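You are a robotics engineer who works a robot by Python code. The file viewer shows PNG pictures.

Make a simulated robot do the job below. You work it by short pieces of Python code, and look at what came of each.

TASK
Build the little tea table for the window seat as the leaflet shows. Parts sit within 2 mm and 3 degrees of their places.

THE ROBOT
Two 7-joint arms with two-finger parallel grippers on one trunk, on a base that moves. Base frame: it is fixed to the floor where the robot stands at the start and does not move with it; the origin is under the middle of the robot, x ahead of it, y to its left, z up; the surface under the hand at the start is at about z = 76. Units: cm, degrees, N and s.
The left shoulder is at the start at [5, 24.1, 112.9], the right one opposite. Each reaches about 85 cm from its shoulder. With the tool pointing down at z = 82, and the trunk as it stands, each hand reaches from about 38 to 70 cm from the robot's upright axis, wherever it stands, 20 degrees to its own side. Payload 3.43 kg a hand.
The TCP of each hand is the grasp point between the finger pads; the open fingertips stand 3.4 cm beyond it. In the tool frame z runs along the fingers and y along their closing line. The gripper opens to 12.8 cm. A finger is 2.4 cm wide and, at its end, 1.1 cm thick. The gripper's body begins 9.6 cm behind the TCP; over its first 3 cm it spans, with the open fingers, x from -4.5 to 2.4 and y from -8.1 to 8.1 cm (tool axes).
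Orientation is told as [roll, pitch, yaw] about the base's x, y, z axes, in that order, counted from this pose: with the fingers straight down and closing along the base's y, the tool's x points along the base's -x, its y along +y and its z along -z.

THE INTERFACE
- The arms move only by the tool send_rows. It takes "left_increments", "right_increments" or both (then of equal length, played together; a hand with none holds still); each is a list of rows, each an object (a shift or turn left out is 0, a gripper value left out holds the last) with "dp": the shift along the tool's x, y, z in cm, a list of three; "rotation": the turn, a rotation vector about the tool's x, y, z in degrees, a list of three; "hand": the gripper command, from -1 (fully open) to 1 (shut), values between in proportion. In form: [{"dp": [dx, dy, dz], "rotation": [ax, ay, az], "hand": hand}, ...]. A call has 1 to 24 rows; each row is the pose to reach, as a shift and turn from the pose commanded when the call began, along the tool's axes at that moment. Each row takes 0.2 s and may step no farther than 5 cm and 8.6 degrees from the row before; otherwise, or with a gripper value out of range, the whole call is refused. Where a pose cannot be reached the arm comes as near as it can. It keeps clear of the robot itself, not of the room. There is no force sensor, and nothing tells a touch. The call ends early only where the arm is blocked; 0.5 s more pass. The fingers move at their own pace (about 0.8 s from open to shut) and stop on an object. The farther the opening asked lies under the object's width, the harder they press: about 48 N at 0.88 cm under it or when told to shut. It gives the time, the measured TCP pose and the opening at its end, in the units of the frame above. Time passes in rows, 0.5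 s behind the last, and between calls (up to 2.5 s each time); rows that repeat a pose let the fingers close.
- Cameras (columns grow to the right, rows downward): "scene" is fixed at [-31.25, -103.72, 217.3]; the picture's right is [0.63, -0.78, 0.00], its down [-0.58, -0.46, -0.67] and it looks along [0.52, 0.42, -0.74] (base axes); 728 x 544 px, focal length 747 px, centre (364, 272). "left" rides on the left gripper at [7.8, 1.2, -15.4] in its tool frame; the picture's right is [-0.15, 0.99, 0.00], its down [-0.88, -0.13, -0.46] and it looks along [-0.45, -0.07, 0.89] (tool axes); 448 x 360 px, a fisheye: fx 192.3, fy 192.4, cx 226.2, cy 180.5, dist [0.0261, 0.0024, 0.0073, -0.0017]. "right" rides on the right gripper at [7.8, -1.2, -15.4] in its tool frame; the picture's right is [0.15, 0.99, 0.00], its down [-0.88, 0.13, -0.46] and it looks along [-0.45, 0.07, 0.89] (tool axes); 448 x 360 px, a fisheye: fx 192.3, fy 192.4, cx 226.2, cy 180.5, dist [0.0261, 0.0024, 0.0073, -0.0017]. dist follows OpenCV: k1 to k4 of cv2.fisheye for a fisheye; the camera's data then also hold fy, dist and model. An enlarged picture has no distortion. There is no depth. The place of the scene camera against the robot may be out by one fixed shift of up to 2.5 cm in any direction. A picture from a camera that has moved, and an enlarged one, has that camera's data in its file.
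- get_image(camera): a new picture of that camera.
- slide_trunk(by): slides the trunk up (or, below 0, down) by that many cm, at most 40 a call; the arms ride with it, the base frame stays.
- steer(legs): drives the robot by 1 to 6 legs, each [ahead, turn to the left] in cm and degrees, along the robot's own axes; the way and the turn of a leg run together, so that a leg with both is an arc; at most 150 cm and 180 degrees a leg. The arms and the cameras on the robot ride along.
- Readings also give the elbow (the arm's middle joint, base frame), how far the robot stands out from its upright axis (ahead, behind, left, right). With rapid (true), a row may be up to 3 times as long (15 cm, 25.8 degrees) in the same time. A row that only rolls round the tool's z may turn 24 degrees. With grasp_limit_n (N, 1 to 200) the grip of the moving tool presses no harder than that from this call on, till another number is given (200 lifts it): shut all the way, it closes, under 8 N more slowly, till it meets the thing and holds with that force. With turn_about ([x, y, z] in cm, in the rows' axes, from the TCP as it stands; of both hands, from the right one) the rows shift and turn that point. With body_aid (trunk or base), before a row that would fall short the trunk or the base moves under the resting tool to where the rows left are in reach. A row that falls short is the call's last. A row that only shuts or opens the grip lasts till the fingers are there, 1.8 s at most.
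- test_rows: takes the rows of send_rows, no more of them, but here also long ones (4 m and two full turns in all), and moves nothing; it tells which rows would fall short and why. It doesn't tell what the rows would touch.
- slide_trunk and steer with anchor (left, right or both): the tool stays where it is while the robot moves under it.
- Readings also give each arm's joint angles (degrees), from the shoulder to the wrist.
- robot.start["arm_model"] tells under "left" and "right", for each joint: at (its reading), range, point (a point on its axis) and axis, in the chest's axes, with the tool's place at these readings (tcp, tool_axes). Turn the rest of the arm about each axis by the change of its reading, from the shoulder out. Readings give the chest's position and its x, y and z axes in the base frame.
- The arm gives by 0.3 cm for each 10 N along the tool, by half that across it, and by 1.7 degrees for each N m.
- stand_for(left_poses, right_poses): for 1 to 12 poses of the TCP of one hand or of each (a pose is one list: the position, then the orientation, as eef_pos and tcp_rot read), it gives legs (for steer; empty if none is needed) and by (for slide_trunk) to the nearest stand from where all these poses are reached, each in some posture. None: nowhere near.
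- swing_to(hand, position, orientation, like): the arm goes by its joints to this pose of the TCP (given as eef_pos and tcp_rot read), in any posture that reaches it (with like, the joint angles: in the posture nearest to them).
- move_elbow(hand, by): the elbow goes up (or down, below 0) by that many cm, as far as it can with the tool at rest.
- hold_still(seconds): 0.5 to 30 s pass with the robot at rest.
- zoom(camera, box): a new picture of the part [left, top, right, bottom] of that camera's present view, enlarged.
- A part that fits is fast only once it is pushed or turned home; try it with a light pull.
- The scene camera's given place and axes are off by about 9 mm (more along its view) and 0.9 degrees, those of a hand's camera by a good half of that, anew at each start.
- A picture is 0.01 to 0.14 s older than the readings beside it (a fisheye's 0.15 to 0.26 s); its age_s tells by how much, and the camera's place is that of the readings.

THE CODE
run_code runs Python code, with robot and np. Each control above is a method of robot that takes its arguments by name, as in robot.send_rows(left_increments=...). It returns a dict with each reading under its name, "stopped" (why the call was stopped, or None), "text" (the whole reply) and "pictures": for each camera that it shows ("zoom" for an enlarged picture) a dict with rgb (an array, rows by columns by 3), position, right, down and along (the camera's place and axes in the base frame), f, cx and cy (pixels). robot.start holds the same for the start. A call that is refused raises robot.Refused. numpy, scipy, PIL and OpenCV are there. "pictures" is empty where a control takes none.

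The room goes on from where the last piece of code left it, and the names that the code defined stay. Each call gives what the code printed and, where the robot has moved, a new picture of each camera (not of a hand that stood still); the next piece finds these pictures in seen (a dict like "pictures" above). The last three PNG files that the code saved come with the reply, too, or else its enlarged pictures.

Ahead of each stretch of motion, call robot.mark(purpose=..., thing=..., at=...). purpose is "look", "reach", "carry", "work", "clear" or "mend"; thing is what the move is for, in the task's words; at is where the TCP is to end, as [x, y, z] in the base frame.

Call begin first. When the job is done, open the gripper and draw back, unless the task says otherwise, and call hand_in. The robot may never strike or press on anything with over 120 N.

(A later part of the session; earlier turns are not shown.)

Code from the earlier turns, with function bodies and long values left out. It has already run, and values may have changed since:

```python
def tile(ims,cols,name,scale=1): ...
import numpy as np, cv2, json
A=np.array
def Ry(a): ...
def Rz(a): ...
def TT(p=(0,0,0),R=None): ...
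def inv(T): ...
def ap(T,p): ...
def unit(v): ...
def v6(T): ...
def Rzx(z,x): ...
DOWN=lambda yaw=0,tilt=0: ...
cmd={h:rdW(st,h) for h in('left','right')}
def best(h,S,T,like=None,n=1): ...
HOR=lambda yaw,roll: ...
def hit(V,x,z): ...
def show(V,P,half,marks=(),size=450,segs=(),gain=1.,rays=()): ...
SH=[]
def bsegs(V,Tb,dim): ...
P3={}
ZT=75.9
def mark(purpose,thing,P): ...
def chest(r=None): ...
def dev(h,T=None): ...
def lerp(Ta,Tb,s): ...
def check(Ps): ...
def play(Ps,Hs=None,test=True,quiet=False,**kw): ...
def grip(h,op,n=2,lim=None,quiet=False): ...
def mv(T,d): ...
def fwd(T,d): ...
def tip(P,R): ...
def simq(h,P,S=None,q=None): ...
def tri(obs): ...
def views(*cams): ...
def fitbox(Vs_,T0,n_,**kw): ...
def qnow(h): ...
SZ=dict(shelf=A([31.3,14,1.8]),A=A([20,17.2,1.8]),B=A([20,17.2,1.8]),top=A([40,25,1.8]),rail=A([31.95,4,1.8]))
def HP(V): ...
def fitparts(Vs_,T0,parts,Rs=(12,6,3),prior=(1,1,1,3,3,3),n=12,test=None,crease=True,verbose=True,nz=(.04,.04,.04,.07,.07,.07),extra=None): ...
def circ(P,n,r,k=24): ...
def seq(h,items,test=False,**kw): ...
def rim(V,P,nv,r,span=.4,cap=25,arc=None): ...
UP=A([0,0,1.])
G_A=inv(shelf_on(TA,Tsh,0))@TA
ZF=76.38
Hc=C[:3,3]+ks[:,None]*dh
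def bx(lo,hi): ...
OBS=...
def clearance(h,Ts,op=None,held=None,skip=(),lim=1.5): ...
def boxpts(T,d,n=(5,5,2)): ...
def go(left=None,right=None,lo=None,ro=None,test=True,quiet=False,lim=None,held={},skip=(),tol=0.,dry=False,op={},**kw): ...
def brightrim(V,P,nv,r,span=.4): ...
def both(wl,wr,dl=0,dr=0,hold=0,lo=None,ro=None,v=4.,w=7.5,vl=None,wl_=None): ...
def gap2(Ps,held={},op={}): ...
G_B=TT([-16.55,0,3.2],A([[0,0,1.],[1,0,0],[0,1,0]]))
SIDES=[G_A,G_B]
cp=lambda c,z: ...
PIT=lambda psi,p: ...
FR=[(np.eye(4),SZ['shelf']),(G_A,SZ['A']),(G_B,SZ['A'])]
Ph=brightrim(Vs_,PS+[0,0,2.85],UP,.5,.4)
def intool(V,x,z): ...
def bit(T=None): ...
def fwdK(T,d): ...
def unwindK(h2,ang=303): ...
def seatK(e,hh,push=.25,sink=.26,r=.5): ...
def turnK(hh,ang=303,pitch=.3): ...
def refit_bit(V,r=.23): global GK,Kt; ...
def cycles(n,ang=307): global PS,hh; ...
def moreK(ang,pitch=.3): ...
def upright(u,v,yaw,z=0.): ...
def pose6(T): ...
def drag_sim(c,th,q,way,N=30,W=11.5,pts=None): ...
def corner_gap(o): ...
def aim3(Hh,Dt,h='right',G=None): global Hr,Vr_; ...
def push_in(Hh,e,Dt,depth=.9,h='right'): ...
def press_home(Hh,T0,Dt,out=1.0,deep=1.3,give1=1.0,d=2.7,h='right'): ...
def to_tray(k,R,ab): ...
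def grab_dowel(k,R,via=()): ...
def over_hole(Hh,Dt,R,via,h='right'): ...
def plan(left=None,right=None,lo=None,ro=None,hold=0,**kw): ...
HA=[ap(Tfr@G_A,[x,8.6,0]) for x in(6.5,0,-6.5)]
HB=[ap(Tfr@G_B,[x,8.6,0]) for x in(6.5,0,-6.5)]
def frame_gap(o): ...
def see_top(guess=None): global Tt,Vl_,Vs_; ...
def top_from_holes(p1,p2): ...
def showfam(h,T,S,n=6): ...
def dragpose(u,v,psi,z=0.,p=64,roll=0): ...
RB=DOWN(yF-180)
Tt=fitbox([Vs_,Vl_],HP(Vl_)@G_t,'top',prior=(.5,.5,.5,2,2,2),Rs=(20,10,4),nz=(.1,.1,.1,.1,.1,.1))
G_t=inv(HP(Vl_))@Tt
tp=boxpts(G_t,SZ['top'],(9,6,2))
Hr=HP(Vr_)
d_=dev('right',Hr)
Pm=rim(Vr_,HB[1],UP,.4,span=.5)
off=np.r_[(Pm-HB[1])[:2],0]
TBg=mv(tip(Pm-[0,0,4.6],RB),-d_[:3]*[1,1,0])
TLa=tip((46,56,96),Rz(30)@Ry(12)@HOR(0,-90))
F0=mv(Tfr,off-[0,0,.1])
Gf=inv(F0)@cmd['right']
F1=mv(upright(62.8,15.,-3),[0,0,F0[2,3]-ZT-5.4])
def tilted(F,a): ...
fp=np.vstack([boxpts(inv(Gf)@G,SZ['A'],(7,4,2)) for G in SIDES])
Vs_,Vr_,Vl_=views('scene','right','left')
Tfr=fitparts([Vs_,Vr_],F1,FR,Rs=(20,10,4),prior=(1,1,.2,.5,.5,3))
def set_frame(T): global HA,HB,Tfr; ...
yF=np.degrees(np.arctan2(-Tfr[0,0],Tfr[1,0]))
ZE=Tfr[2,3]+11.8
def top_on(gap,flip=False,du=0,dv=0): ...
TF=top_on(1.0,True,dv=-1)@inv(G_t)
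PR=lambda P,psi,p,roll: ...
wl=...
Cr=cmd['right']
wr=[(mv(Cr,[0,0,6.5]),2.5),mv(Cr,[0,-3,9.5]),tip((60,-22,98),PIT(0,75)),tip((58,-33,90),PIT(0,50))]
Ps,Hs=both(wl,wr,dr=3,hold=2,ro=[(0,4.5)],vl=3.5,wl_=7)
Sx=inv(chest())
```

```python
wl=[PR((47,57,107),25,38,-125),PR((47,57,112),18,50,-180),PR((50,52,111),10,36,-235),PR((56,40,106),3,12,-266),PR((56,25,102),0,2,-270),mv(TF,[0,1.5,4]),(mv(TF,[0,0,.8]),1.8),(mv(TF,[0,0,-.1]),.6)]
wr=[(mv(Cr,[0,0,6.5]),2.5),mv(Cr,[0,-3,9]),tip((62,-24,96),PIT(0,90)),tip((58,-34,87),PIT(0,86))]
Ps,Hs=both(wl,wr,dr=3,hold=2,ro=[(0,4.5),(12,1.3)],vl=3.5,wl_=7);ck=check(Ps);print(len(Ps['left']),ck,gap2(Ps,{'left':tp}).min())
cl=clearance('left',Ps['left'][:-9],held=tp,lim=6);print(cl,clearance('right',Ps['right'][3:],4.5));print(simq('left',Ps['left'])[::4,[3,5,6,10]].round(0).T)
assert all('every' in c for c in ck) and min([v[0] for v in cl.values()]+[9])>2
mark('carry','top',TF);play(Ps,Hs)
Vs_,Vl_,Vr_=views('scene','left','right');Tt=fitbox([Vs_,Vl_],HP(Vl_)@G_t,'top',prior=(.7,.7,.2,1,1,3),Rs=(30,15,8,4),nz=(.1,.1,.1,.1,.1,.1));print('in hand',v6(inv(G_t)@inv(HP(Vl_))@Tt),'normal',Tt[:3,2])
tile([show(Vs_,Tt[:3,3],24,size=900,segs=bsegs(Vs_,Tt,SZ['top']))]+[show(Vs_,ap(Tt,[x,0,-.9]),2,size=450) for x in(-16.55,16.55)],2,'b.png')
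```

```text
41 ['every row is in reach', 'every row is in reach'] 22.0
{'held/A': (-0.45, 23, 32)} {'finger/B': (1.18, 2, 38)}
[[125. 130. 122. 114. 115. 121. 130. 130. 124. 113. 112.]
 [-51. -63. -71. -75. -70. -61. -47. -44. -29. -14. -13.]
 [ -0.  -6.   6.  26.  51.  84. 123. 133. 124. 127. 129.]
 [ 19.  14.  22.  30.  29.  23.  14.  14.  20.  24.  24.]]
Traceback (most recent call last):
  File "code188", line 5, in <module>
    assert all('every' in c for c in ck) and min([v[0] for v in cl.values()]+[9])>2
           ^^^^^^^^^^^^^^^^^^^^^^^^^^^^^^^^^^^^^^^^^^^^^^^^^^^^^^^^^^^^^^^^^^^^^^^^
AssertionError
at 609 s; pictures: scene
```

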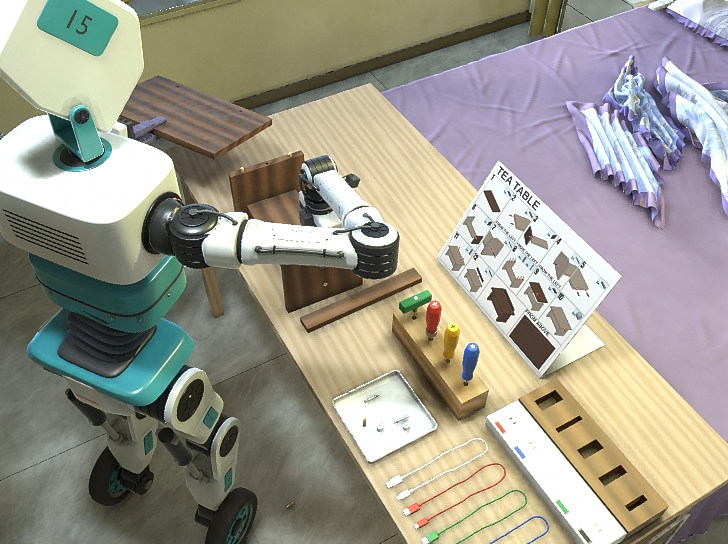

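```python
tp=boxpts(G_t,SZ['top'],(21,13,2))
wl=[PR((47,57,107),25,38,-125),PR((47,58,112),18,50,-180),PR((49,58,112),14,36,-235),PR((54,50,109),8,13,-266),PR((56,30,103),0,2,-270),mv(TF,[0,1.5,4]),(mv(TF,[0,0,.8]),1.8),(mv(TF,[0,0,-.1]),.6)]
Ps,Hs=both(wl,wr,dr=3,hold=2,ro=[(0,4.5),(12,1.3)],vl=3.8,wl_=7.3);ck=check(Ps);print(len(Ps['left']),ck,gap2(Ps,{'left':tp}).min())
cl=clearance('left',Ps['left'][:-9],held=tp,lim=6);print(cl);print(simq('left',Ps['left'])[::4,[3,5,6,10]].round(0).T)
assert all('every' in c for c in ck) and min([v[0] for v in cl.values()]+[9])>2
mark('carry','top',TF);play(Ps,Hs)
Vs_,Vl_,Vr_=views('scene','left','right');Tt=fitbox([Vs_,Vl_],HP(Vl_)@G_t,'top',prior=(.7,.7,.2,1,1,3),Rs=(30,15,8,4),nz=(.1,.1,.1,.1,.1,.1));print('in hand',v6(inv(G_t)@inv(HP(Vl_))@Tt),'normal',Tt[:3,2])
tile([show(Vs_,Tt[:3,3],24,size=900,segs=bsegs(Vs_,Tt,SZ['top']))],1,'a.png');tile([show(Vs_,ap(Tt,[x,0,-.9]),1.5,size=500) for x in(-16.55,16.55)],2,'b.png')
```

```text
42 ['every row is in reach', 'every row is in reach'] 22.0
{'held/A': (4.6, 0, 33)}
[[125. 130. 121. 112. 112. 117. 125. 130. 126. 115. 112.]
 [-51. -63. -71. -75. -66. -56. -38. -39. -29. -13. -13.]
 [ -0.  -6.   7.  27.  53.  85. 127. 132. 119. 109. 129.]
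 [ 19.  14.  23.  32.  32.  27.  19.  14.  18.  22.  24.]]
L t 620.0 tip [54.93 13.74 95.  ] dev [ 0.01  0.04  0.04  0.12 -0.28 -0.1 ] cam  op 1.81 q [11, 16, -76, 112, -66, -40, 167]
R t 620.0 tip [ 58. -34.  87.] dev [-0.22 -0.22 -0.07 -0.1   0.4  -0.11] cam  op 1.3 q [98, 137, -109, 122, -104, 78, 23]
fit [('scene', 55), ('left', 15)] in 67 med 0.16 pos [62.87 13.38 95.12] d [ 0.08 -0.53  0.02 -0.1   0.27 -1.52] sd [0.02 0.04 0.04 0.03 0.04 0.02] [-0.01 -0.06 -0.   -0.02 -0.   -0.17]
in hand [-0.53  0.11  0.04  0.24  0.04  1.52] normal [ 0. -0. -1.]
at 620 s; pictures: scene, right, left, a.png, b.png
```

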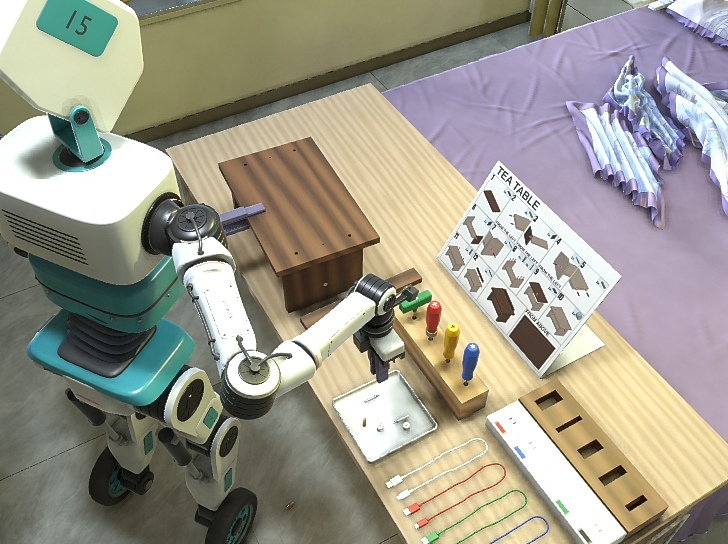

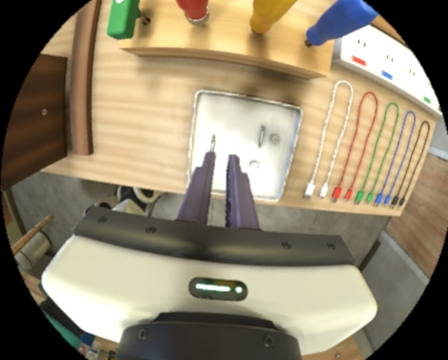

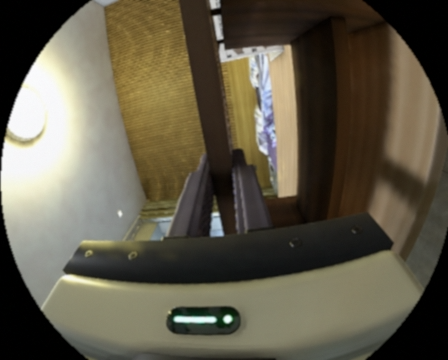

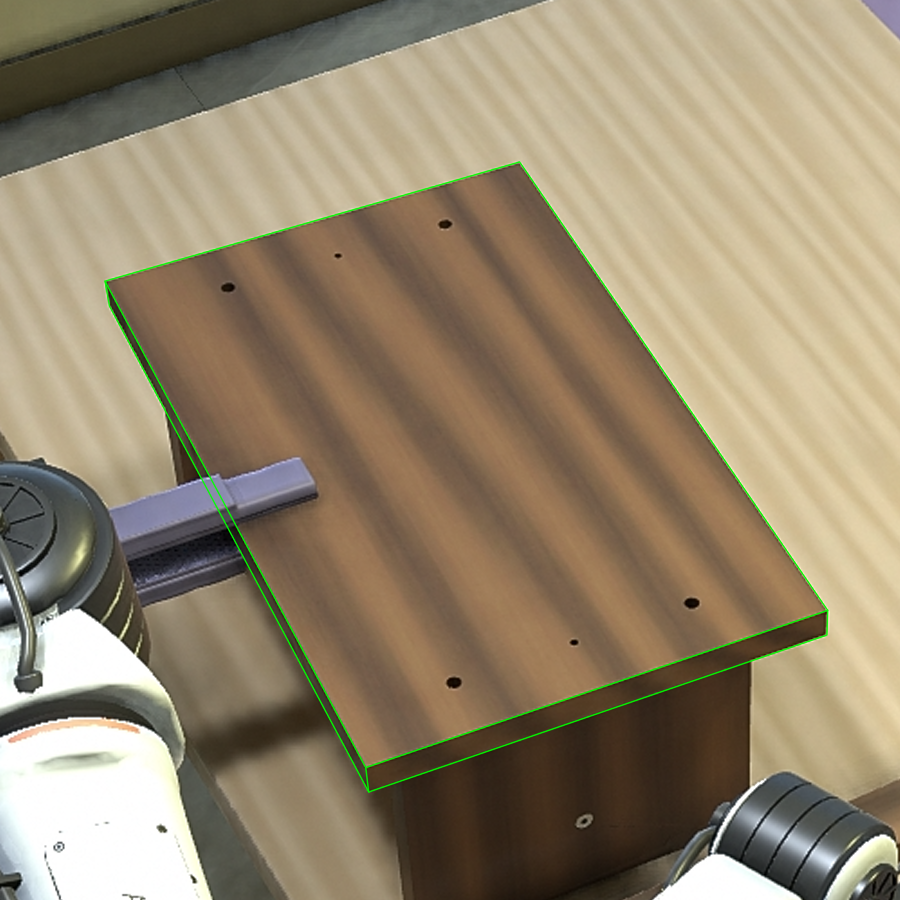

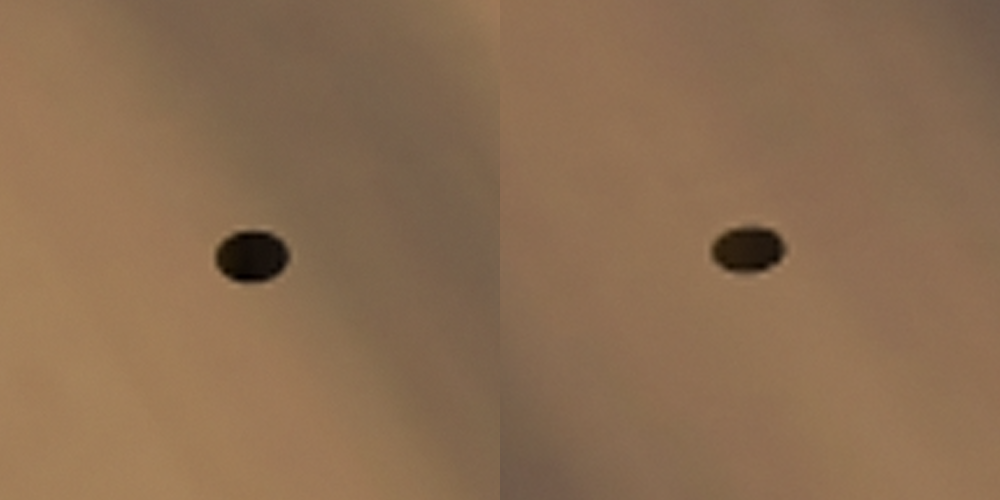

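```python
G_t=inv(HP(Vl_))@Tt;tp=boxpts(G_t,SZ['top'],(21,13,2));OBS['top']=(Tt,SZ['top'])
for x in(-16.55,16.55):
    for y,r in((6.5,.4),(0,.22),(-6.5,.4)):
        c=rim(Vs_,ap(Tt,[x,y,-.9]),UP,r);print(ap(inv(Tt),c),round(float(rim.sc),2),c)
mk=[P3[k] for k in('b0head','b0tip','b1head','b1tip','c1')];print(A(mk))
SH.clear();m0=(mk[0]+mk[1])/2;m1=(mk[2]+mk[3])/2
tile([show(Vs_,m0,2.4,size=600,marks=mk),show(Vs_,m1,2.4,size=600,marks=mk),show(Vr_,m1,2.4,size=600,marks=mk)],3,'b.png')
```

```text
[-16.6    6.49  -0.9 ] 0.92 [68.07 -3.67 96.04]
[-16.58  -0.01  -0.9 ] 0.93 [61.59 -3.15 96.03]
[-16.58  -6.51  -0.9 ] 0.93 [55.11 -2.66 96.02]
[16.56  6.49 -0.9 ] 0.86 [70.62 29.39 96.03]
[16.57 -0.   -0.9 ] 0.87 [64.15 29.9  96.02]
[16.58 -6.49 -0.9 ] 0.87 [57.68 30.41 96.01]
[[ 55.21 -32.98  77.15]
 [ 59.03 -32.96  77.09]
 [ 61.53 -40.19  77.01]
 [ 57.66 -40.23  77.04]
 [ 59.86 -42.59  77.62]]
at 620 s; pictures: b.png
```

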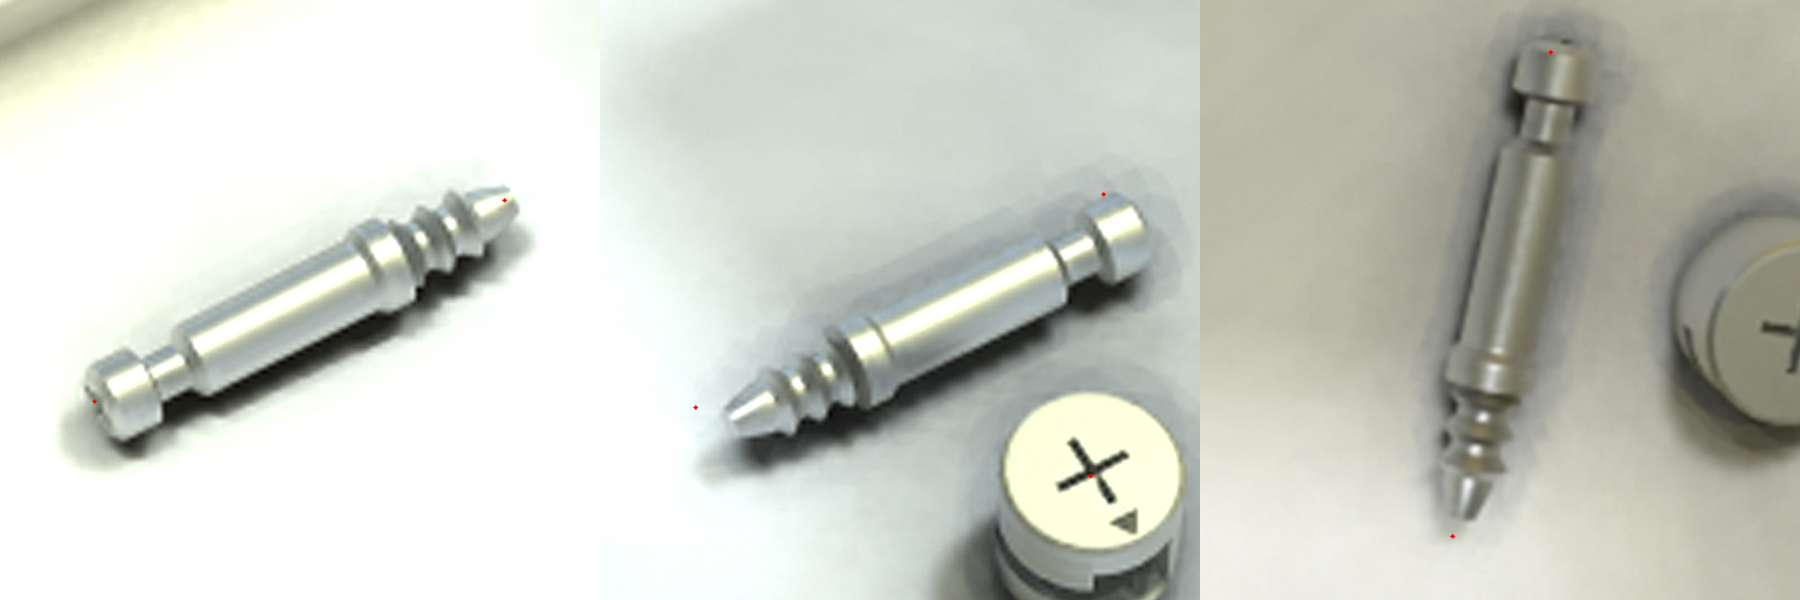

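```python
ZA=ZF+.34
print(tri([(Vs_,SH[1](535,232)),(Vr_,SH[2](358,53))]),tri([(Vs_,SH[1](133,418)),(Vr_,SH[2](263,512))]))
b1h=(hit(Vs_,SH[1](535,232),ZA)+hit(Vr_,SH[2](358,53),ZA))/2;b1t=(hit(Vs_,SH[1](133,418),ZA)+hit(Vr_,SH[2](263,512),ZA))/2
print(hit(Vs_,SH[1](535,232),ZA),hit(Vr_,SH[2](358,53),ZA),hit(Vs_,SH[1](133,418),ZA),hit(Vr_,SH[2](263,512),ZA))
b0h=hit(Vs_,SH[0](98,407),ZA);b0t=hit(Vs_,SH[0](510,202),ZA);print(b0h,b0t,np.linalg.norm(b0h-b0t))
c1r=brightrim(Vr_,P3['c1'],UP,.74,.4);print('c1 by hand camera',c1r,P3['c1'],dev('right',HP(Vr_)))
HD=ap(Tt,[-16.58,-6.5,-.9]);HP1=ap(Tt,[-16.58,0,-.9]);HP2=ap(Tt,[16.57,0,-.9])
for psi in(75,90,105):
    T=tip(HD+[0,0,3],PIT(psi,0));q=best('right',chest(),T,like=qnow('right'));print(psi,q.round(0),clearance('right',[T],1))
```

```text
[ 61.56 -40.36  76.68] [ 57.86 -40.34  76.88]
[ 61.67 -40.47  76.72] [ 61.5  -40.31  76.72] [ 57.98 -40.31  76.72] [ 57.8  -40.35  76.72]
[ 55.35 -32.81  76.72] [ 59.19 -32.8   76.72] 3.8418124444656256
c1 by hand camera [ 59.79 -42.49  77.62] [ 59.86 -42.59  77.62] [-0.19 -0.2  -0.03 -0.12  0.41 -0.14]
75 [  59.  109. -129.  124. -138.  -59.    0.   -3.  -54.    3.   18.] {}
90 [  41.  103. -105.  114. -149.  -66.   15.    1.  -55.    4.   15.] {}
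105 [ 146.  145. -145.  104.  -44.   89.  -91.   -7.  -43.  -21.    2.] {}
at 620 s; pictures: none, as the robot has not moved
```

```python
b1h=A([61.58,-40.34,ZA]);b1t=A([57.78,-40.35,ZA]);RB1=DOWN(180)
Tg=tip([b1h[0]-1.0+1.16,b1h[1],ZF],RB1);print(np.linalg.norm((ap(Tg,[-1.16,-.6,3.4])-P3['c1'])[:2]),np.linalg.norm((ap(Tg,[-1.16,.6,3.4])-P3['c1'])[:2]))
mark('reach','cam bolt',Tg)
go(right=[mv(Tg,[0,0,6]),(mv(Tg,[0,0,2.2]),1.5)],ro=1.15,hold=2)
Vr_,=views('right');Hr=HP(Vr_);mk=[b1h,b1t,P3['c1']]
fsq=lambda T,o:[(ap(T,p),ap(T,q)) for s_ in(1,-1) for p,q in zip(*(lambda c:(c,np.roll(c,1,0)))(A([[1.16,s_*o/2,3.4],[-1.16,s_*o/2,3.4],[-1.16,s_*(o/2+1.05),3.4],[1.16,s_*(o/2+1.05),3.4]])))]
tile([show(Vr_,b1h-[1,0,0],3,size=700,marks=mk,segs=fsq(mv(Hr,[0,0,-2.2]),1.15),gain=1.3)],1,'b.png');print(dev('right',Hr))
```

```text
2.938134682640415 1.7991431297634084
near right {'cam/drivers': (0.19, 5, 8)}
R t 622.6 tip [ 61.74 -40.34  78.58] dev [-0.14 -0.17 -0.05  0.1  -0.1  -0.2 ] cam  op 1.2 q [103, 126, -124, 97, -101, 68, 11]
[-0.07 -0.21 -0.08  0.12 -0.03 -0.23]
at 623 s; pictures: scene, right, b.png
```

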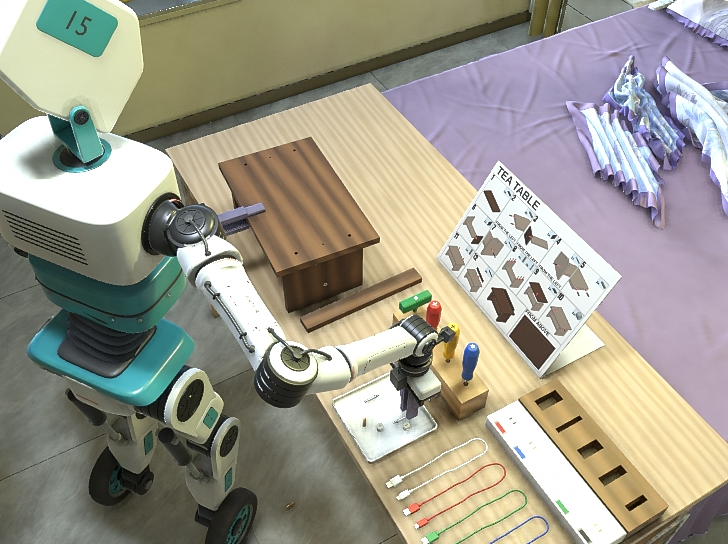

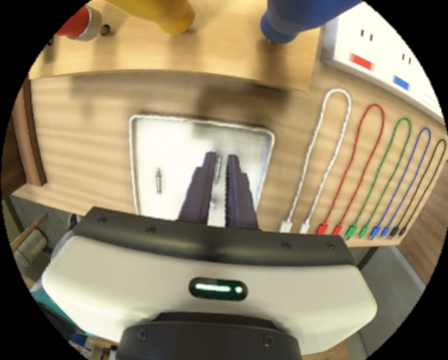

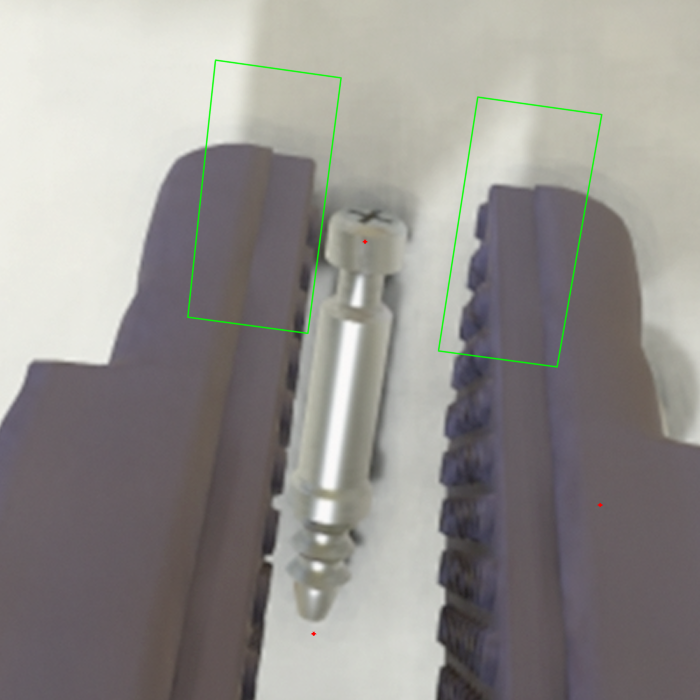

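```python
qh=ap(inv(Hr),hit(Vr_,SH[0](370,217),ZA));qt=ap(inv(Hr),hit(Vr_,SH[0](314,615),ZA));print(qh,qt)
T1=cmd['right']@TT((qh[0]+.12,qh[1]*.9,0));dz=qh[2]+.34-3.4
seq('right',[(fwd(T1,.7),2,None),(fwd(T1,dz),3,None),(None,1,0),(None,1,None)])
Vr_,=views('right');Hr=HP(Vr_);B_h=A([-.12,0,3.06]);B_t=A([-3.95,0,3.06])
tile([show(Vr_,ap(Hr,[-1.5,0,3]),2.8,size=700,marks=ap(Hr,[B_h,B_t]),gain=1.4)],1,'b.png')
```

```text
[ 0.13 -0.18  5.18] [-3.7  -0.18  5.18]
R t 624.8 tip [ 61.99 -40.18  76.46] dev [-0.03 -0.22  0.    0.1  -0.1  -0.2 ] cam  op 0.46 q [106, 124, -130, 94, -102, 65, 11]
at 625 s; pictures: scene, right, b.png
```

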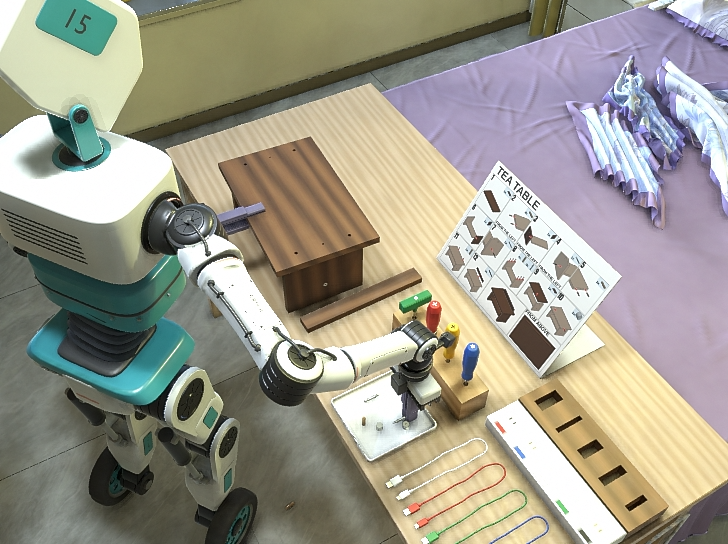

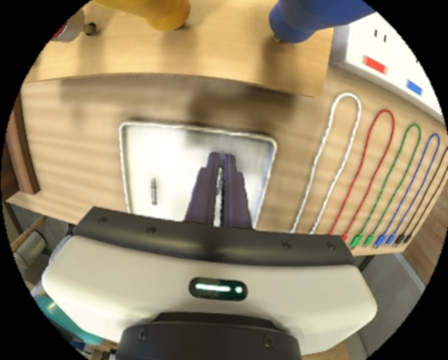

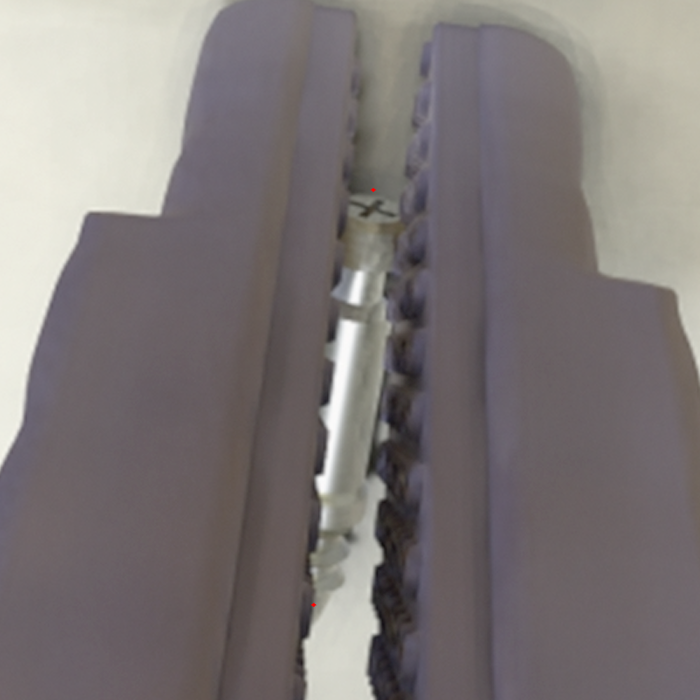

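```python
B_h=intool(Vr_,SH[0](371,209),3.06);B_t=B_h-[3.83,0,0];B_h[1]=B_t[1]=0;print(B_h)
C=cmd['right']
for psi in(95,85,105):
    RS=PIT(psi,0);Tv=TT(HD+[0,0,1.0]-RS@B_t,RS)
    wr=[(mv(C,[-.3,0,2.5]),1.5),mv(C,[-1.5,0,8]),tip((58,-30,98),PIT(35,78)),tip((56,-14,105),PIT(75,38)),mv(fwd(Tv,-3),[0,0,3]),(Tv,1.6)]
    Ps=go(right=wr,dry=True,held={'right':[B_h,B_t]});print(simq('right',Ps['right'])[::5].round(0))
    if 'every' in check(Ps)[0]:break
```

```text
[-0.29  0.    3.06]
near right {'cam/drivers': (-0.01, 0, 25), 'held/top': (1.0, 24, 25)}
26 rows ['right hand would fall short: row 12, 13, 14, 15, 16, 17, 18, 19, 20 (row 12: joint 2 at its end (1 is at the shoulder); short by 1.6 cm and 6.0 degrees; another posture of the arm reaches the last pose; with body_aid the robot looks for a place from which the rows are in reach)']
[[ 104.  123. -129.   95. -101.   64.   12.  -10.  -51.   -5.   18.]
 [  87.  135. -101.  117.  -93.   73.    4.  -15.  -48.    1.   12.]
 [  94.  146.  -86.  132.  -77.   78.  -24.  -20.  -43.   -2.    1.]
 [ -42.   28.   86.  133.  -68.  100.  -41.  -13.  -41.  -20.   11.]
 [ -27.   18.   64.  119.  -58.  100.  -63.   -7.  -36.  -26.   15.]
 [ -26.   15.   50.  114.  -58.   96.  -76.   -7.  -34.  -27.   19.]]
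near right {'cam/drivers': (-0.02, 0, 25), 'held/top': (1.0, 24, 25)}
26 rows ['right hand would fall short: row 12, 13, 14, 15, 16, 17, 18, 19, 20, 21, 22, 23, 24 (row 12: joint 2 at its end (1 is at the shoulder); short by 1.0 cm and 4.0 degrees; another posture of the arm reaches the last pose; with body_aid the robot looks for a place from which the rows are in reach)']
[[ 104.  123. -129.   95. -101.   64.   12.  -10.  -51.   -5.   18.]
 [  87.  134. -101.  116.  -93.   73.    4.  -15.  -48.    1.   13.]
 [  94.  146.  -86.  132.  -78.   79.  -23.  -20.  -43.   -2.    1.]
 [ -42.   28.   86.  133.  -70.  101.  -40.  -12.  -41.  -20.   11.]
 [ -32.   12.   67.  125.  -59.   94.  -63.  -10.  -33.  -26.   19.]
 [ -26.    4.   56.  121.  -64.   94.  -73.   -8.  -28.  -28.   21.]]
near right {'cam/drivers': (-0.01, 0, 26), 'held/top': (1.0, 25, 26)}
27 rows ['right hand would fall short: row 12, 13, 14, 15, 16, 17 (row 12: joint 2 at its end (1 is at the shoulder); short by 1.2 cm and 5.0 degrees; another posture of the arm reaches the last pose; with body_aid the robot looks for a place from which the rows are in reach)']
[[ 104.  123. -129.   95. -101.   64.   12.  -10.  -51.   -5.   18.]
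 [  87.  134. -101.  116.  -93.   73.    4.  -15.  -48.    1.   13.]
 [  94.  146.  -86.  132.  -77.   79.  -23.  -20.  -43.   -2.    1.]
 [ -42.   28.   86.  133.  -69.  101.  -41.  -12.  -41.  -20.   11.]
 [ -31.   27.   62.  117.  -56.   99.  -63.   -8.  -40.  -24.   16.]
 [ -25.   26.   43.  107.  -52.   98.  -79.   -5.  -39.  -25.   17.]]
at 625 s; pictures: scene
```

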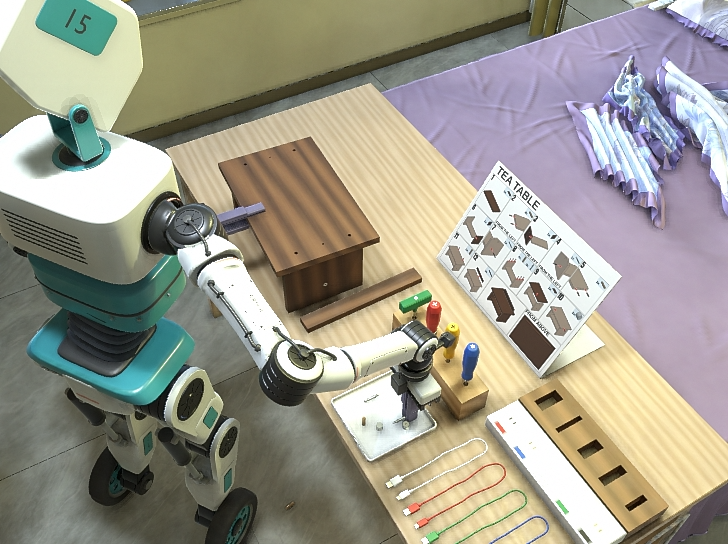

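```python
OBS['drivers']=bx((72.7,-44.6,82),(75.9,-27.8,96))
for psi,vias in[(110,[tip((63,-28,96),PIT(25,88)),tip((63,-10,104),PIT(85,70)),tip((58,-5,104),PIT(108,30))]),
                (100,[tip((63,-28,96),PIT(25,88)),tip((63,-10,104),PIT(85,70)),tip((58,-5,104),PIT(100,30))]),
                (110,[tip((63,-30,97),PIT(30,85)),tip((60,-14,104),PIT(100,50))]),
                (115,[tip((63,-28,96),PIT(35,88)),tip((62,-6,104),PIT(100,70))])]:
    RS=PIT(psi,0);Tv=TT(HD+[0,0,1.0]-RS@B_t,RS)
    wr=[(mv(C,[-.3,0,2.5]),1.5),mv(C,[-.5,0,8])]+vias+[mv(Tv,[0,0,2.5]),(Tv,1.6)]
    Ps=go(right=wr,dry=True,held={'right':[B_h,B_t]});print(simq('right',Ps['right'])[::6].round(0))
```

```text
near right {'cam/drivers': (0.38, 0, 29), 'held/top': (1.0, 28, 29)}
30 rows ['every row is in reach']
[[ 104.  123. -129.   95. -101.   64.   12.  -10.  -51.   -5.   18.]
 [  94.  125.  -98.  116.  -94.   85.   10.  -11.  -51.   -1.   22.]
 [ 109.  116.  -94.  127.  -84.   95.  -10.   -6.  -53.   -4.   17.]
 [ 122.  113. -104.  124.  -68.   87.  -41.   -4.  -53.   -6.   20.]
 [ 146.  133. -133.  112.  -50.   91.  -74.   -5.  -48.  -18.   14.]]
near right {'cam/drivers': (0.39, 0, 28), 'held/top': (1.0, 27, 28)}
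29 rows ['every row is in reach']
[[ 104.  123. -129.   95. -101.   64.   12.  -10.  -51.   -5.   18.]
 [  94.  125.  -98.  117.  -94.   86.   10.  -11.  -51.   -1.   22.]
 [ 110.  115.  -94.  127.  -84.   95.  -11.   -6.  -53.   -4.   17.]
 [ 119.  116. -102.  125.  -66.   83.  -43.   -5.  -53.   -6.   19.]
 [ 124.  132. -130.  117.  -36.   72.  -88.  -11.  -48.  -12.   15.]]
near right {'cam/drivers': (0.39, 0, 27), 'held/top': (1.0, 26, 27)}
28 rows ['every row is in reach']
[[ 104.  123. -129.   95. -101.   64.   12.  -10.  -51.   -5.   18.]
 [ 105.  129. -100.  117.  -97.   93.    2.  -12.  -50.   -5.   18.]
 [ 108.  129.  -92.  121.  -77.   92.  -31.  -12.  -50.   -6.   18.]
 [ 110.  123.  -98.  116.  -55.   88.  -68.   -9.  -51.   -5.   24.]
 [ 104.  112. -132.  107.  -10.   74. -116.   -4.  -53.   -4.   15.]]
near right {'cam/drivers': (0.39, 0, 29), 'held/top': (1.0, 28, 29)}
30 rows ['every row is in reach']
[[ 104.  123. -129.   95. -101.   64.   12.  -10.  -51.   -5.   18.]
 [ 100.  126. -102.  116.  -97.   88.    4.  -11.  -50.   -3.   21.]
 [ 122.  115. -104.  126.  -86.  101.  -16.   -4.  -53.   -6.   14.]
 [ 145.  106. -125.  123.  -71.   93.  -41.    2.  -54.   -6.   21.]
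 [ 142.  126. -137.  110.  -45.   86.  -78.   -4.  -50.  -14.   10.]]
at 625 s; pictures: scene
```

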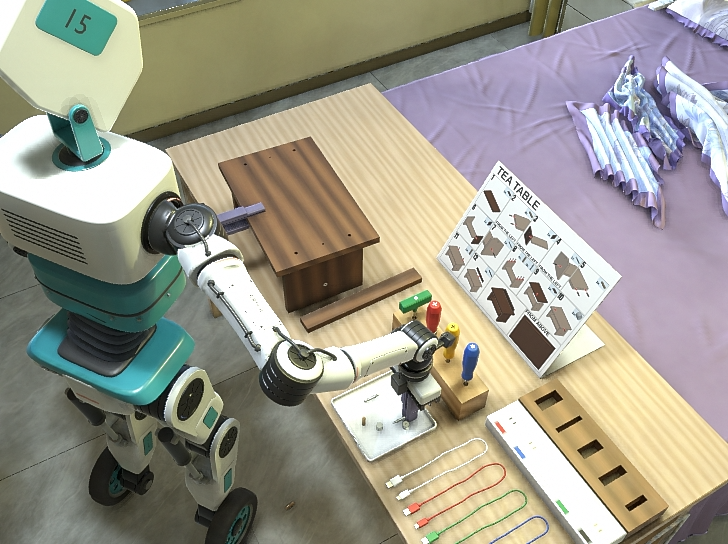

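```python
RS=PIT(108,0);Tv=TT(HD+[0,0,1.0]-RS@B_t,RS)
wr=[(mv(C,[-.3,0,2.5]),1.5),mv(C,[-.5,0,8]),tip((63,-30,97),PIT(30,85)),tip((60,-14,104),PIT(100,50)),mv(Tv,[0,-.5,2.5]),(Tv,1.6)]
mark('carry','cam bolt',mv(Tv,[0,0,-2]));go(right=wr,held={'right':[B_h,B_t]},hold=3)
Vs_,Vr_=views('scene','right');Hr=HP(Vr_)
Tt=fitbox([Vs_,Vr_],Tt,'top',prior=(.2,.2,.05,.1,.1,.3),Rs=(12,6,3),nz=(.15,.15,.15,.1,.1,.1));Hr=HP(Vr_);HD=ap(Tt,[-16.58,-6.5,-.9]);print(HD,'hole - tip',HD-ap(Hr,B_t))
tile([show(Vs_,HD+[0,0,2.],3.5,size=600,segs=circ(HD,UP,.4),marks=ap(Hr,[B_h,B_t]),gain=1.4),show(Vr_,HD+[0,0,2.5],3.5,size=600,segs=circ(HD,UP,.4),marks=ap(Hr,[B_h,B_t]),gain=1.4)],2,'b.png')
```

```text
near right {'cam/drivers': (0.39, 0, 30), 'held/top': (1.0, 26, 30)}
R t 631.8 tip [ 55.01  -2.33 101.14] dev [ 0.06 -0.11 -0.07  0.04  0.09 -0.3 ] cam  op 0.46 q [141, 135, -147, 105, -36, 84, -94]
fit [('scene', 51), ('right', 37)] in 87 med 0.14 pos [62.9  13.48 95.15] d [ 0.03  0.1   0.03 -0.02 -0.05  0.07] sd [0.01 0.03 0.03 0.02 0.04 0.02] [-0.01  0.05 -0.12  0.14 -0.04  0.02]
[55.17 -2.57 96.05] hole - tip [-0.1   0.28 -0.93]
at 632 s; pictures: scene, right, b.png
```

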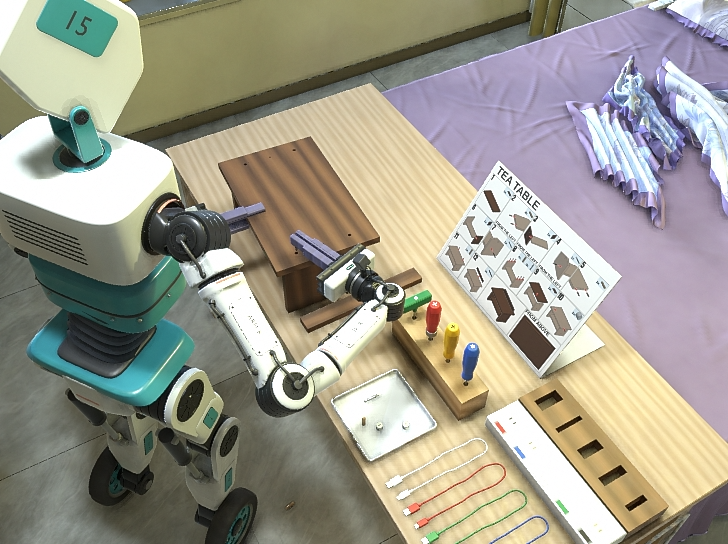

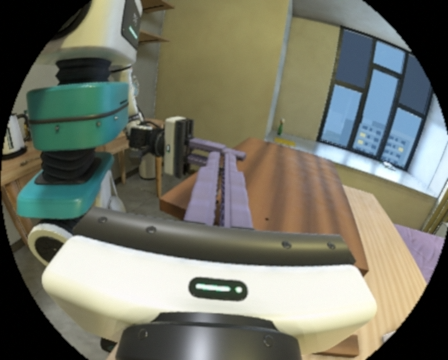

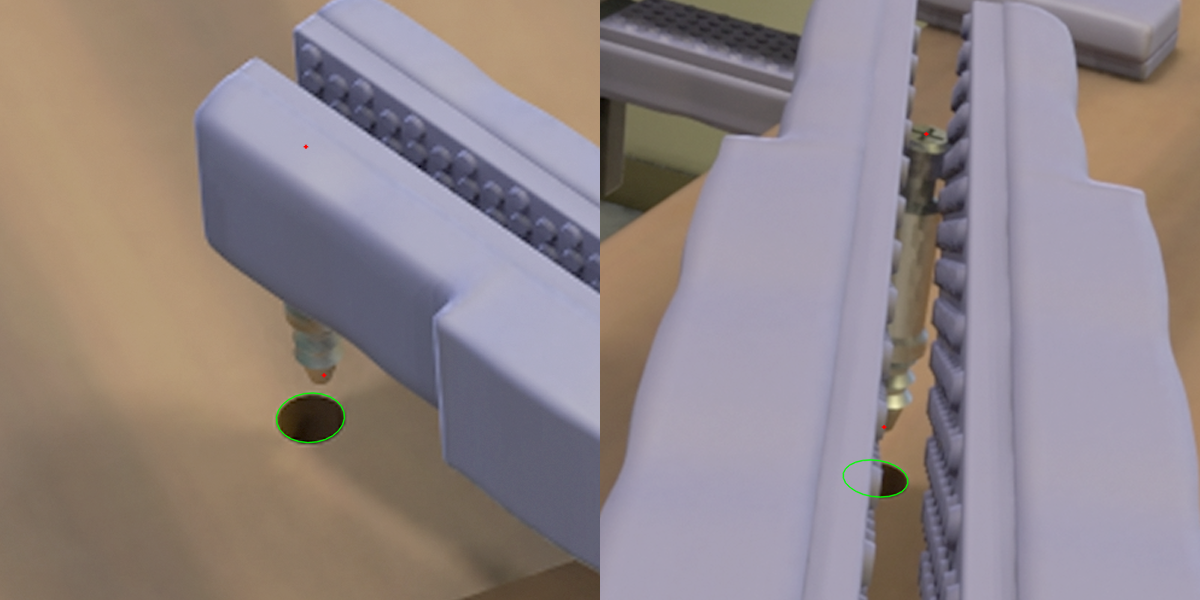

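```python
e=HD-ap(Hr,B_t);T0=mv(cmd['right'],[e[0]-.02,e[1]*.9,0])
seq('right',[(mv(T0,[0,0,e[2]+.3]),2,None),(mv(T0,[0,0,e[2]-1.05]),4,None)])
Vs_,=views('scene');im0=show(Vs_,HD+[0,0,1.5],3,size=500,segs=circ(HD,UP,.4),gain=1.4);assert abs(dev('right')[2])<.3
C=cmd['right'];RE=DOWN(-72);Te=tip(HD+[0,0,4.6],RE)
wr=[(mv(C,[0,0,2.4]),1.5),tip(HD+[.5,-1,6],PIT(108,45)),Te]
Ps=go(right=wr,dry=True,op={'right':2.6});assert 'every' in check(Ps)[0]
grip('right',2.6,n=1,quiet=True);mark('reach','cam bolt',tip(HD+[0,0,1],RE));go(right=wr,hold=2)
Vs_,Vr_=views('scene','right');Hr=HP(Vr_)
tile([im0,show(Vs_,HD+[0,0,1.5],3,size=500,segs=circ(HD,UP,.4),gain=1.4),show(Vr_,HD+[0,0,1.5],2,size=500,segs=circ(HD,UP,.4),gain=1.4)],3,'b.png')
```

```text
R t 633.2 tip [54.89 -2.08 99.15] dev [ 0.08 -0.07 -0.15  0.11  0.17 -0.3 ] cam  op 0.46 q [148, 142, -147, 102, -44, 90, -91]
16 rows ['every row is in reach']
R t 637.7 tip [ 55.17  -2.57 100.65] dev [ 0.28 -0.25  0.04 -0.19 -0.06 -0.3 ] cam  op 2.54 q [123, 76, -113, 137, -78, 91, -13]
at 638 s; pictures: scene, right, b.png
```

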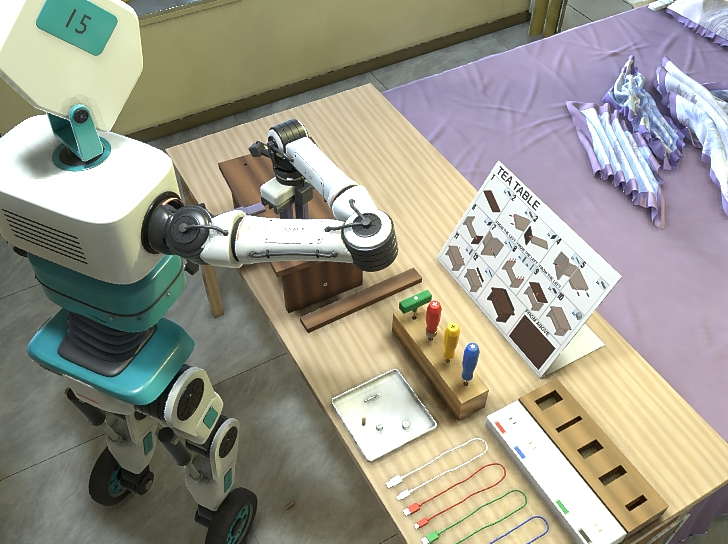

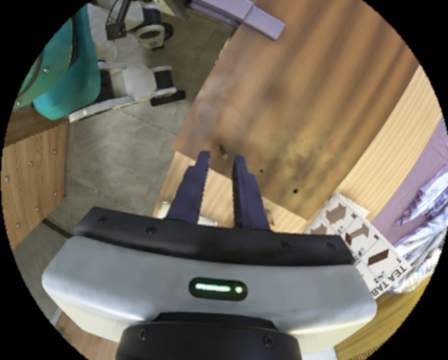

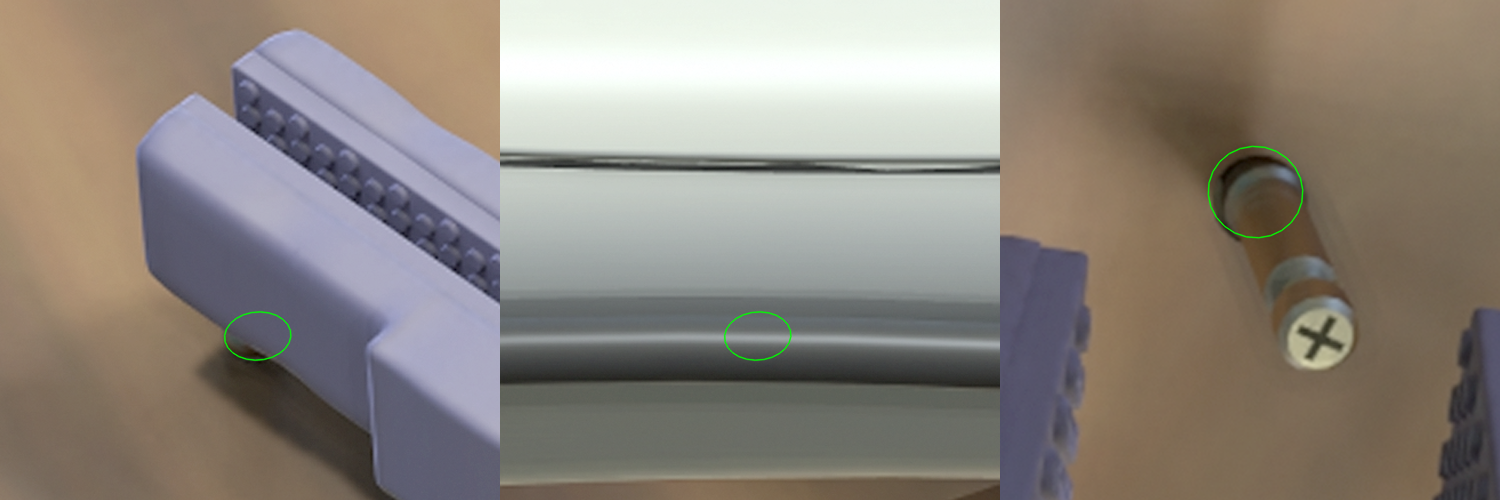

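```python
Hc=hit(Vr_,SH[2](258,203),HD[2]);Ph=hit(Vr_,SH[2](320,339),HD[2]+2.68);ln=(Ph-Hc)[:2];print(Hc,Ph,ln,np.degrees(np.arctan2(ln[1],ln[0])))
ylean=(np.degrees(np.arctan2(ln[1],ln[0]))-90+72+90)%180-90-72;print('yaw',ylean)
d_=dev('right',Hr)[:3];Tg=tip(Hc+[0,0,.85]-d_,DOWN(ylean))
seq('right',[(mv(Tg,[0,0,2.6]),3,None),(Tg,3,None),(None,1,0),(None,1,None)],lim=None) if 0 else seq('right',[(mv(Tg,[0,0,2.6]),3,None),(Tg,3,None),(None,1,0),(None,1,None)])
Vr_,=views('right');Hr=HP(Vr_);print(ap(inv(Hr),Hc))
tile([show(Vr_,HD+[0,0,1.5],1.6,size=600,segs=circ(Hc,UP,.4),marks=[ap(Hr,[0,0,1.55])],gain=1.6)],1,'b.png')
```

```text
Traceback (most recent call last):
  File "code198", line 1, in <module>
    Hc=hit(Vr_,SH[2](258,203),HD[2]);Ph=hit(Vr_,SH[2](320,339),HD[2]+2.68);ln=(Ph-Hc)[:2];print(Hc,Ph,ln,np.degrees(np.arctan2(ln[1],ln[0])))
               ~~^^^
IndexError: list index out of range
at 638 s; pictures: none, as the robot has not moved
```

```python
Hc=hit(Vr_,SH[1](258,203),HD[2]);Ph=hit(Vr_,SH[1](320,339),HD[2]+2.68);ln=(Ph-Hc)[:2];print(Hc,Ph,ln,np.degrees(np.arctan2(ln[1],ln[0])))
ylean=(np.degrees(np.arctan2(ln[1],ln[0]))-90+72+90)%180-90-72;print('yaw',ylean)
assert np.linalg.norm(Hc-HD)<.4 and np.linalg.norm(ln)<1
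d_=dev('right',Hr)[:3];Tg=tip(Hc+[0,0,.85]-d_,DOWN(ylean))
go(right=[mv(Tg,[0,0,2.6]),(Tg,1.2)],quiet=True);grip('right',0)
Vr_,=views('right');Hr=HP(Vr_);print(ap(inv(Hr),Hc))
tile([show(Vr_,HD+[0,0,1.5],1.6,size=600,segs=circ(Hc,UP,.4),marks=[ap(Hr,[0,0,1.55])],gain=1.6)],1,'b.png')
```

```text
[55.23 -2.64 96.05] [55.81 -2.6  98.73] [0.58 0.04] 4.401142703666823
yaw -85.59885729633318
R t 640.2 tip [54.95 -2.42 96.9 ] dev [-0.04 -0.1   0.04  0.09  0.11 -0.3 ] cam  op 0.44 q [117, 76, -115, 139, -85, 86, 2]
[-0.05  0.27  4.32]
at 640 s; pictures: scene, right, b.png
```

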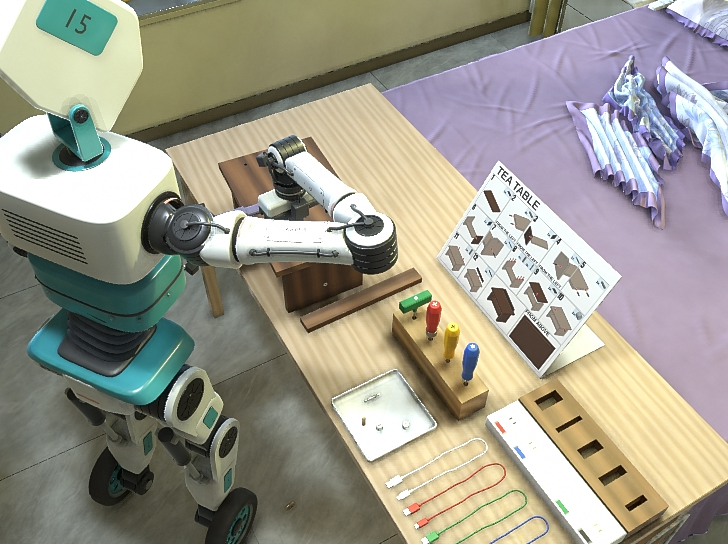

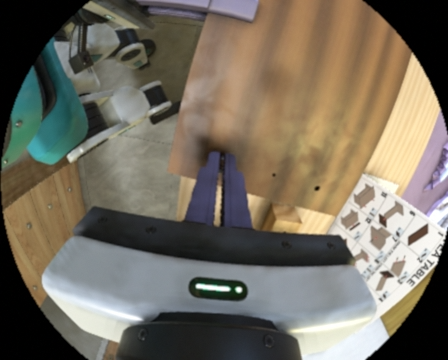

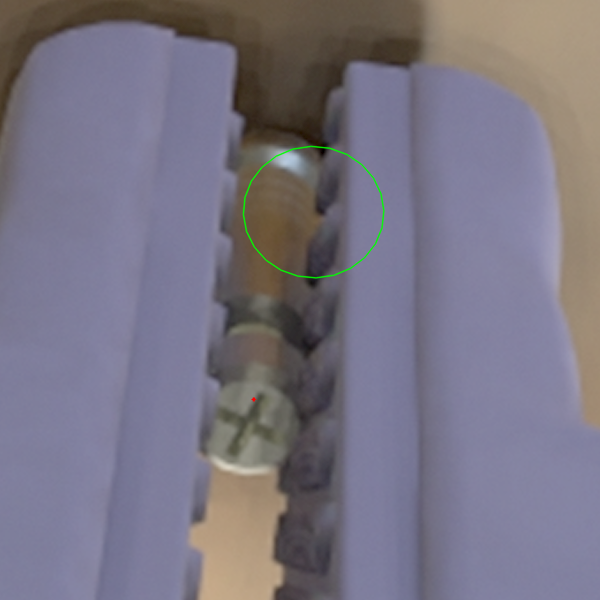

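```python
Bh=intool(Vr_,SH[0](248,427),1.62);Bc=intool(Vr_,SH[0](281,197),4.15);print(Bh,Bc)
ax=unit((Bc-Bh)*[1,0,1]);Kt=Bh*[1,0,1]+3.83*ax;GK=TT(Kt,Rzx(ax,[1,0,0]));print(v6(GK))
HP1=ap(Tt,[-16.58,0,-.9]);HP2=ap(Tt,[16.57,0,-.9]);PS=HP2.copy()
Th=TT(PS+[0,0,.8],DOWN(40))@inv(GK);C=cmd['right'];mark('carry','cam bolt',mv(Th,[0,0,-1]))
wr=[(fwdK(C,-2),1.2),mv(C,[2,2,5]),TT((62,16,100.5),DOWN(-20))@inv(GK),mv(Th,[0,-1,2]),(Th,1.2)]
go(right=wr,held={'right':[Kt]},hold=3,w=8.2)
Vs_,Vr_=views('scene','right');Hr=HP(Vr_);B=bit(Hr);Pr=rim(Vr_,PS,UP,.22);Pq=rim(Vs_,PS,UP,.22);print(Pr,Pq,'hole - tip',Pr-B[:3,3])
sg=lambda d:circ(ap(B,[0,0,-3.83])+d,B[:3,2],.32)+circ(ap(B,[0,0,-1.2])+d,B[:3,2],.35)+circ(B[:3,3]+d,B[:3,2],.11)
tile([show(Vr_,PS+[0,0,2],1.6,size=700,segs=circ(Pr,UP,.22)+sg(0),gain=1.6),show(Vs_,PS+[0,0,1.5],2,size=700,segs=circ(Pq,UP,.22)+sg(Pq-Pr),gain=1.3)],2,'b.png')
```

```text
[-0.19 -0.    1.62] [0.08 0.08 4.15]
[0.22 0.   5.43 0.   6.17 0.  ]
near right {'held/top': (0.04, 0, 24)}
R t 646.1 tip [64.16 30.   98.88] dev [ 0.09 -0.02 -0.12  0.04  0.26 -0.08] cam  op 0.44 q [102, 17, -102, 74, -82, 81, -129]
[64.16 30.11 96.04] [64.39 29.81 96.04] hole - tip [-0.01  0.15 -0.7 ]
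at 646 s; pictures: scene, right, b.png
```

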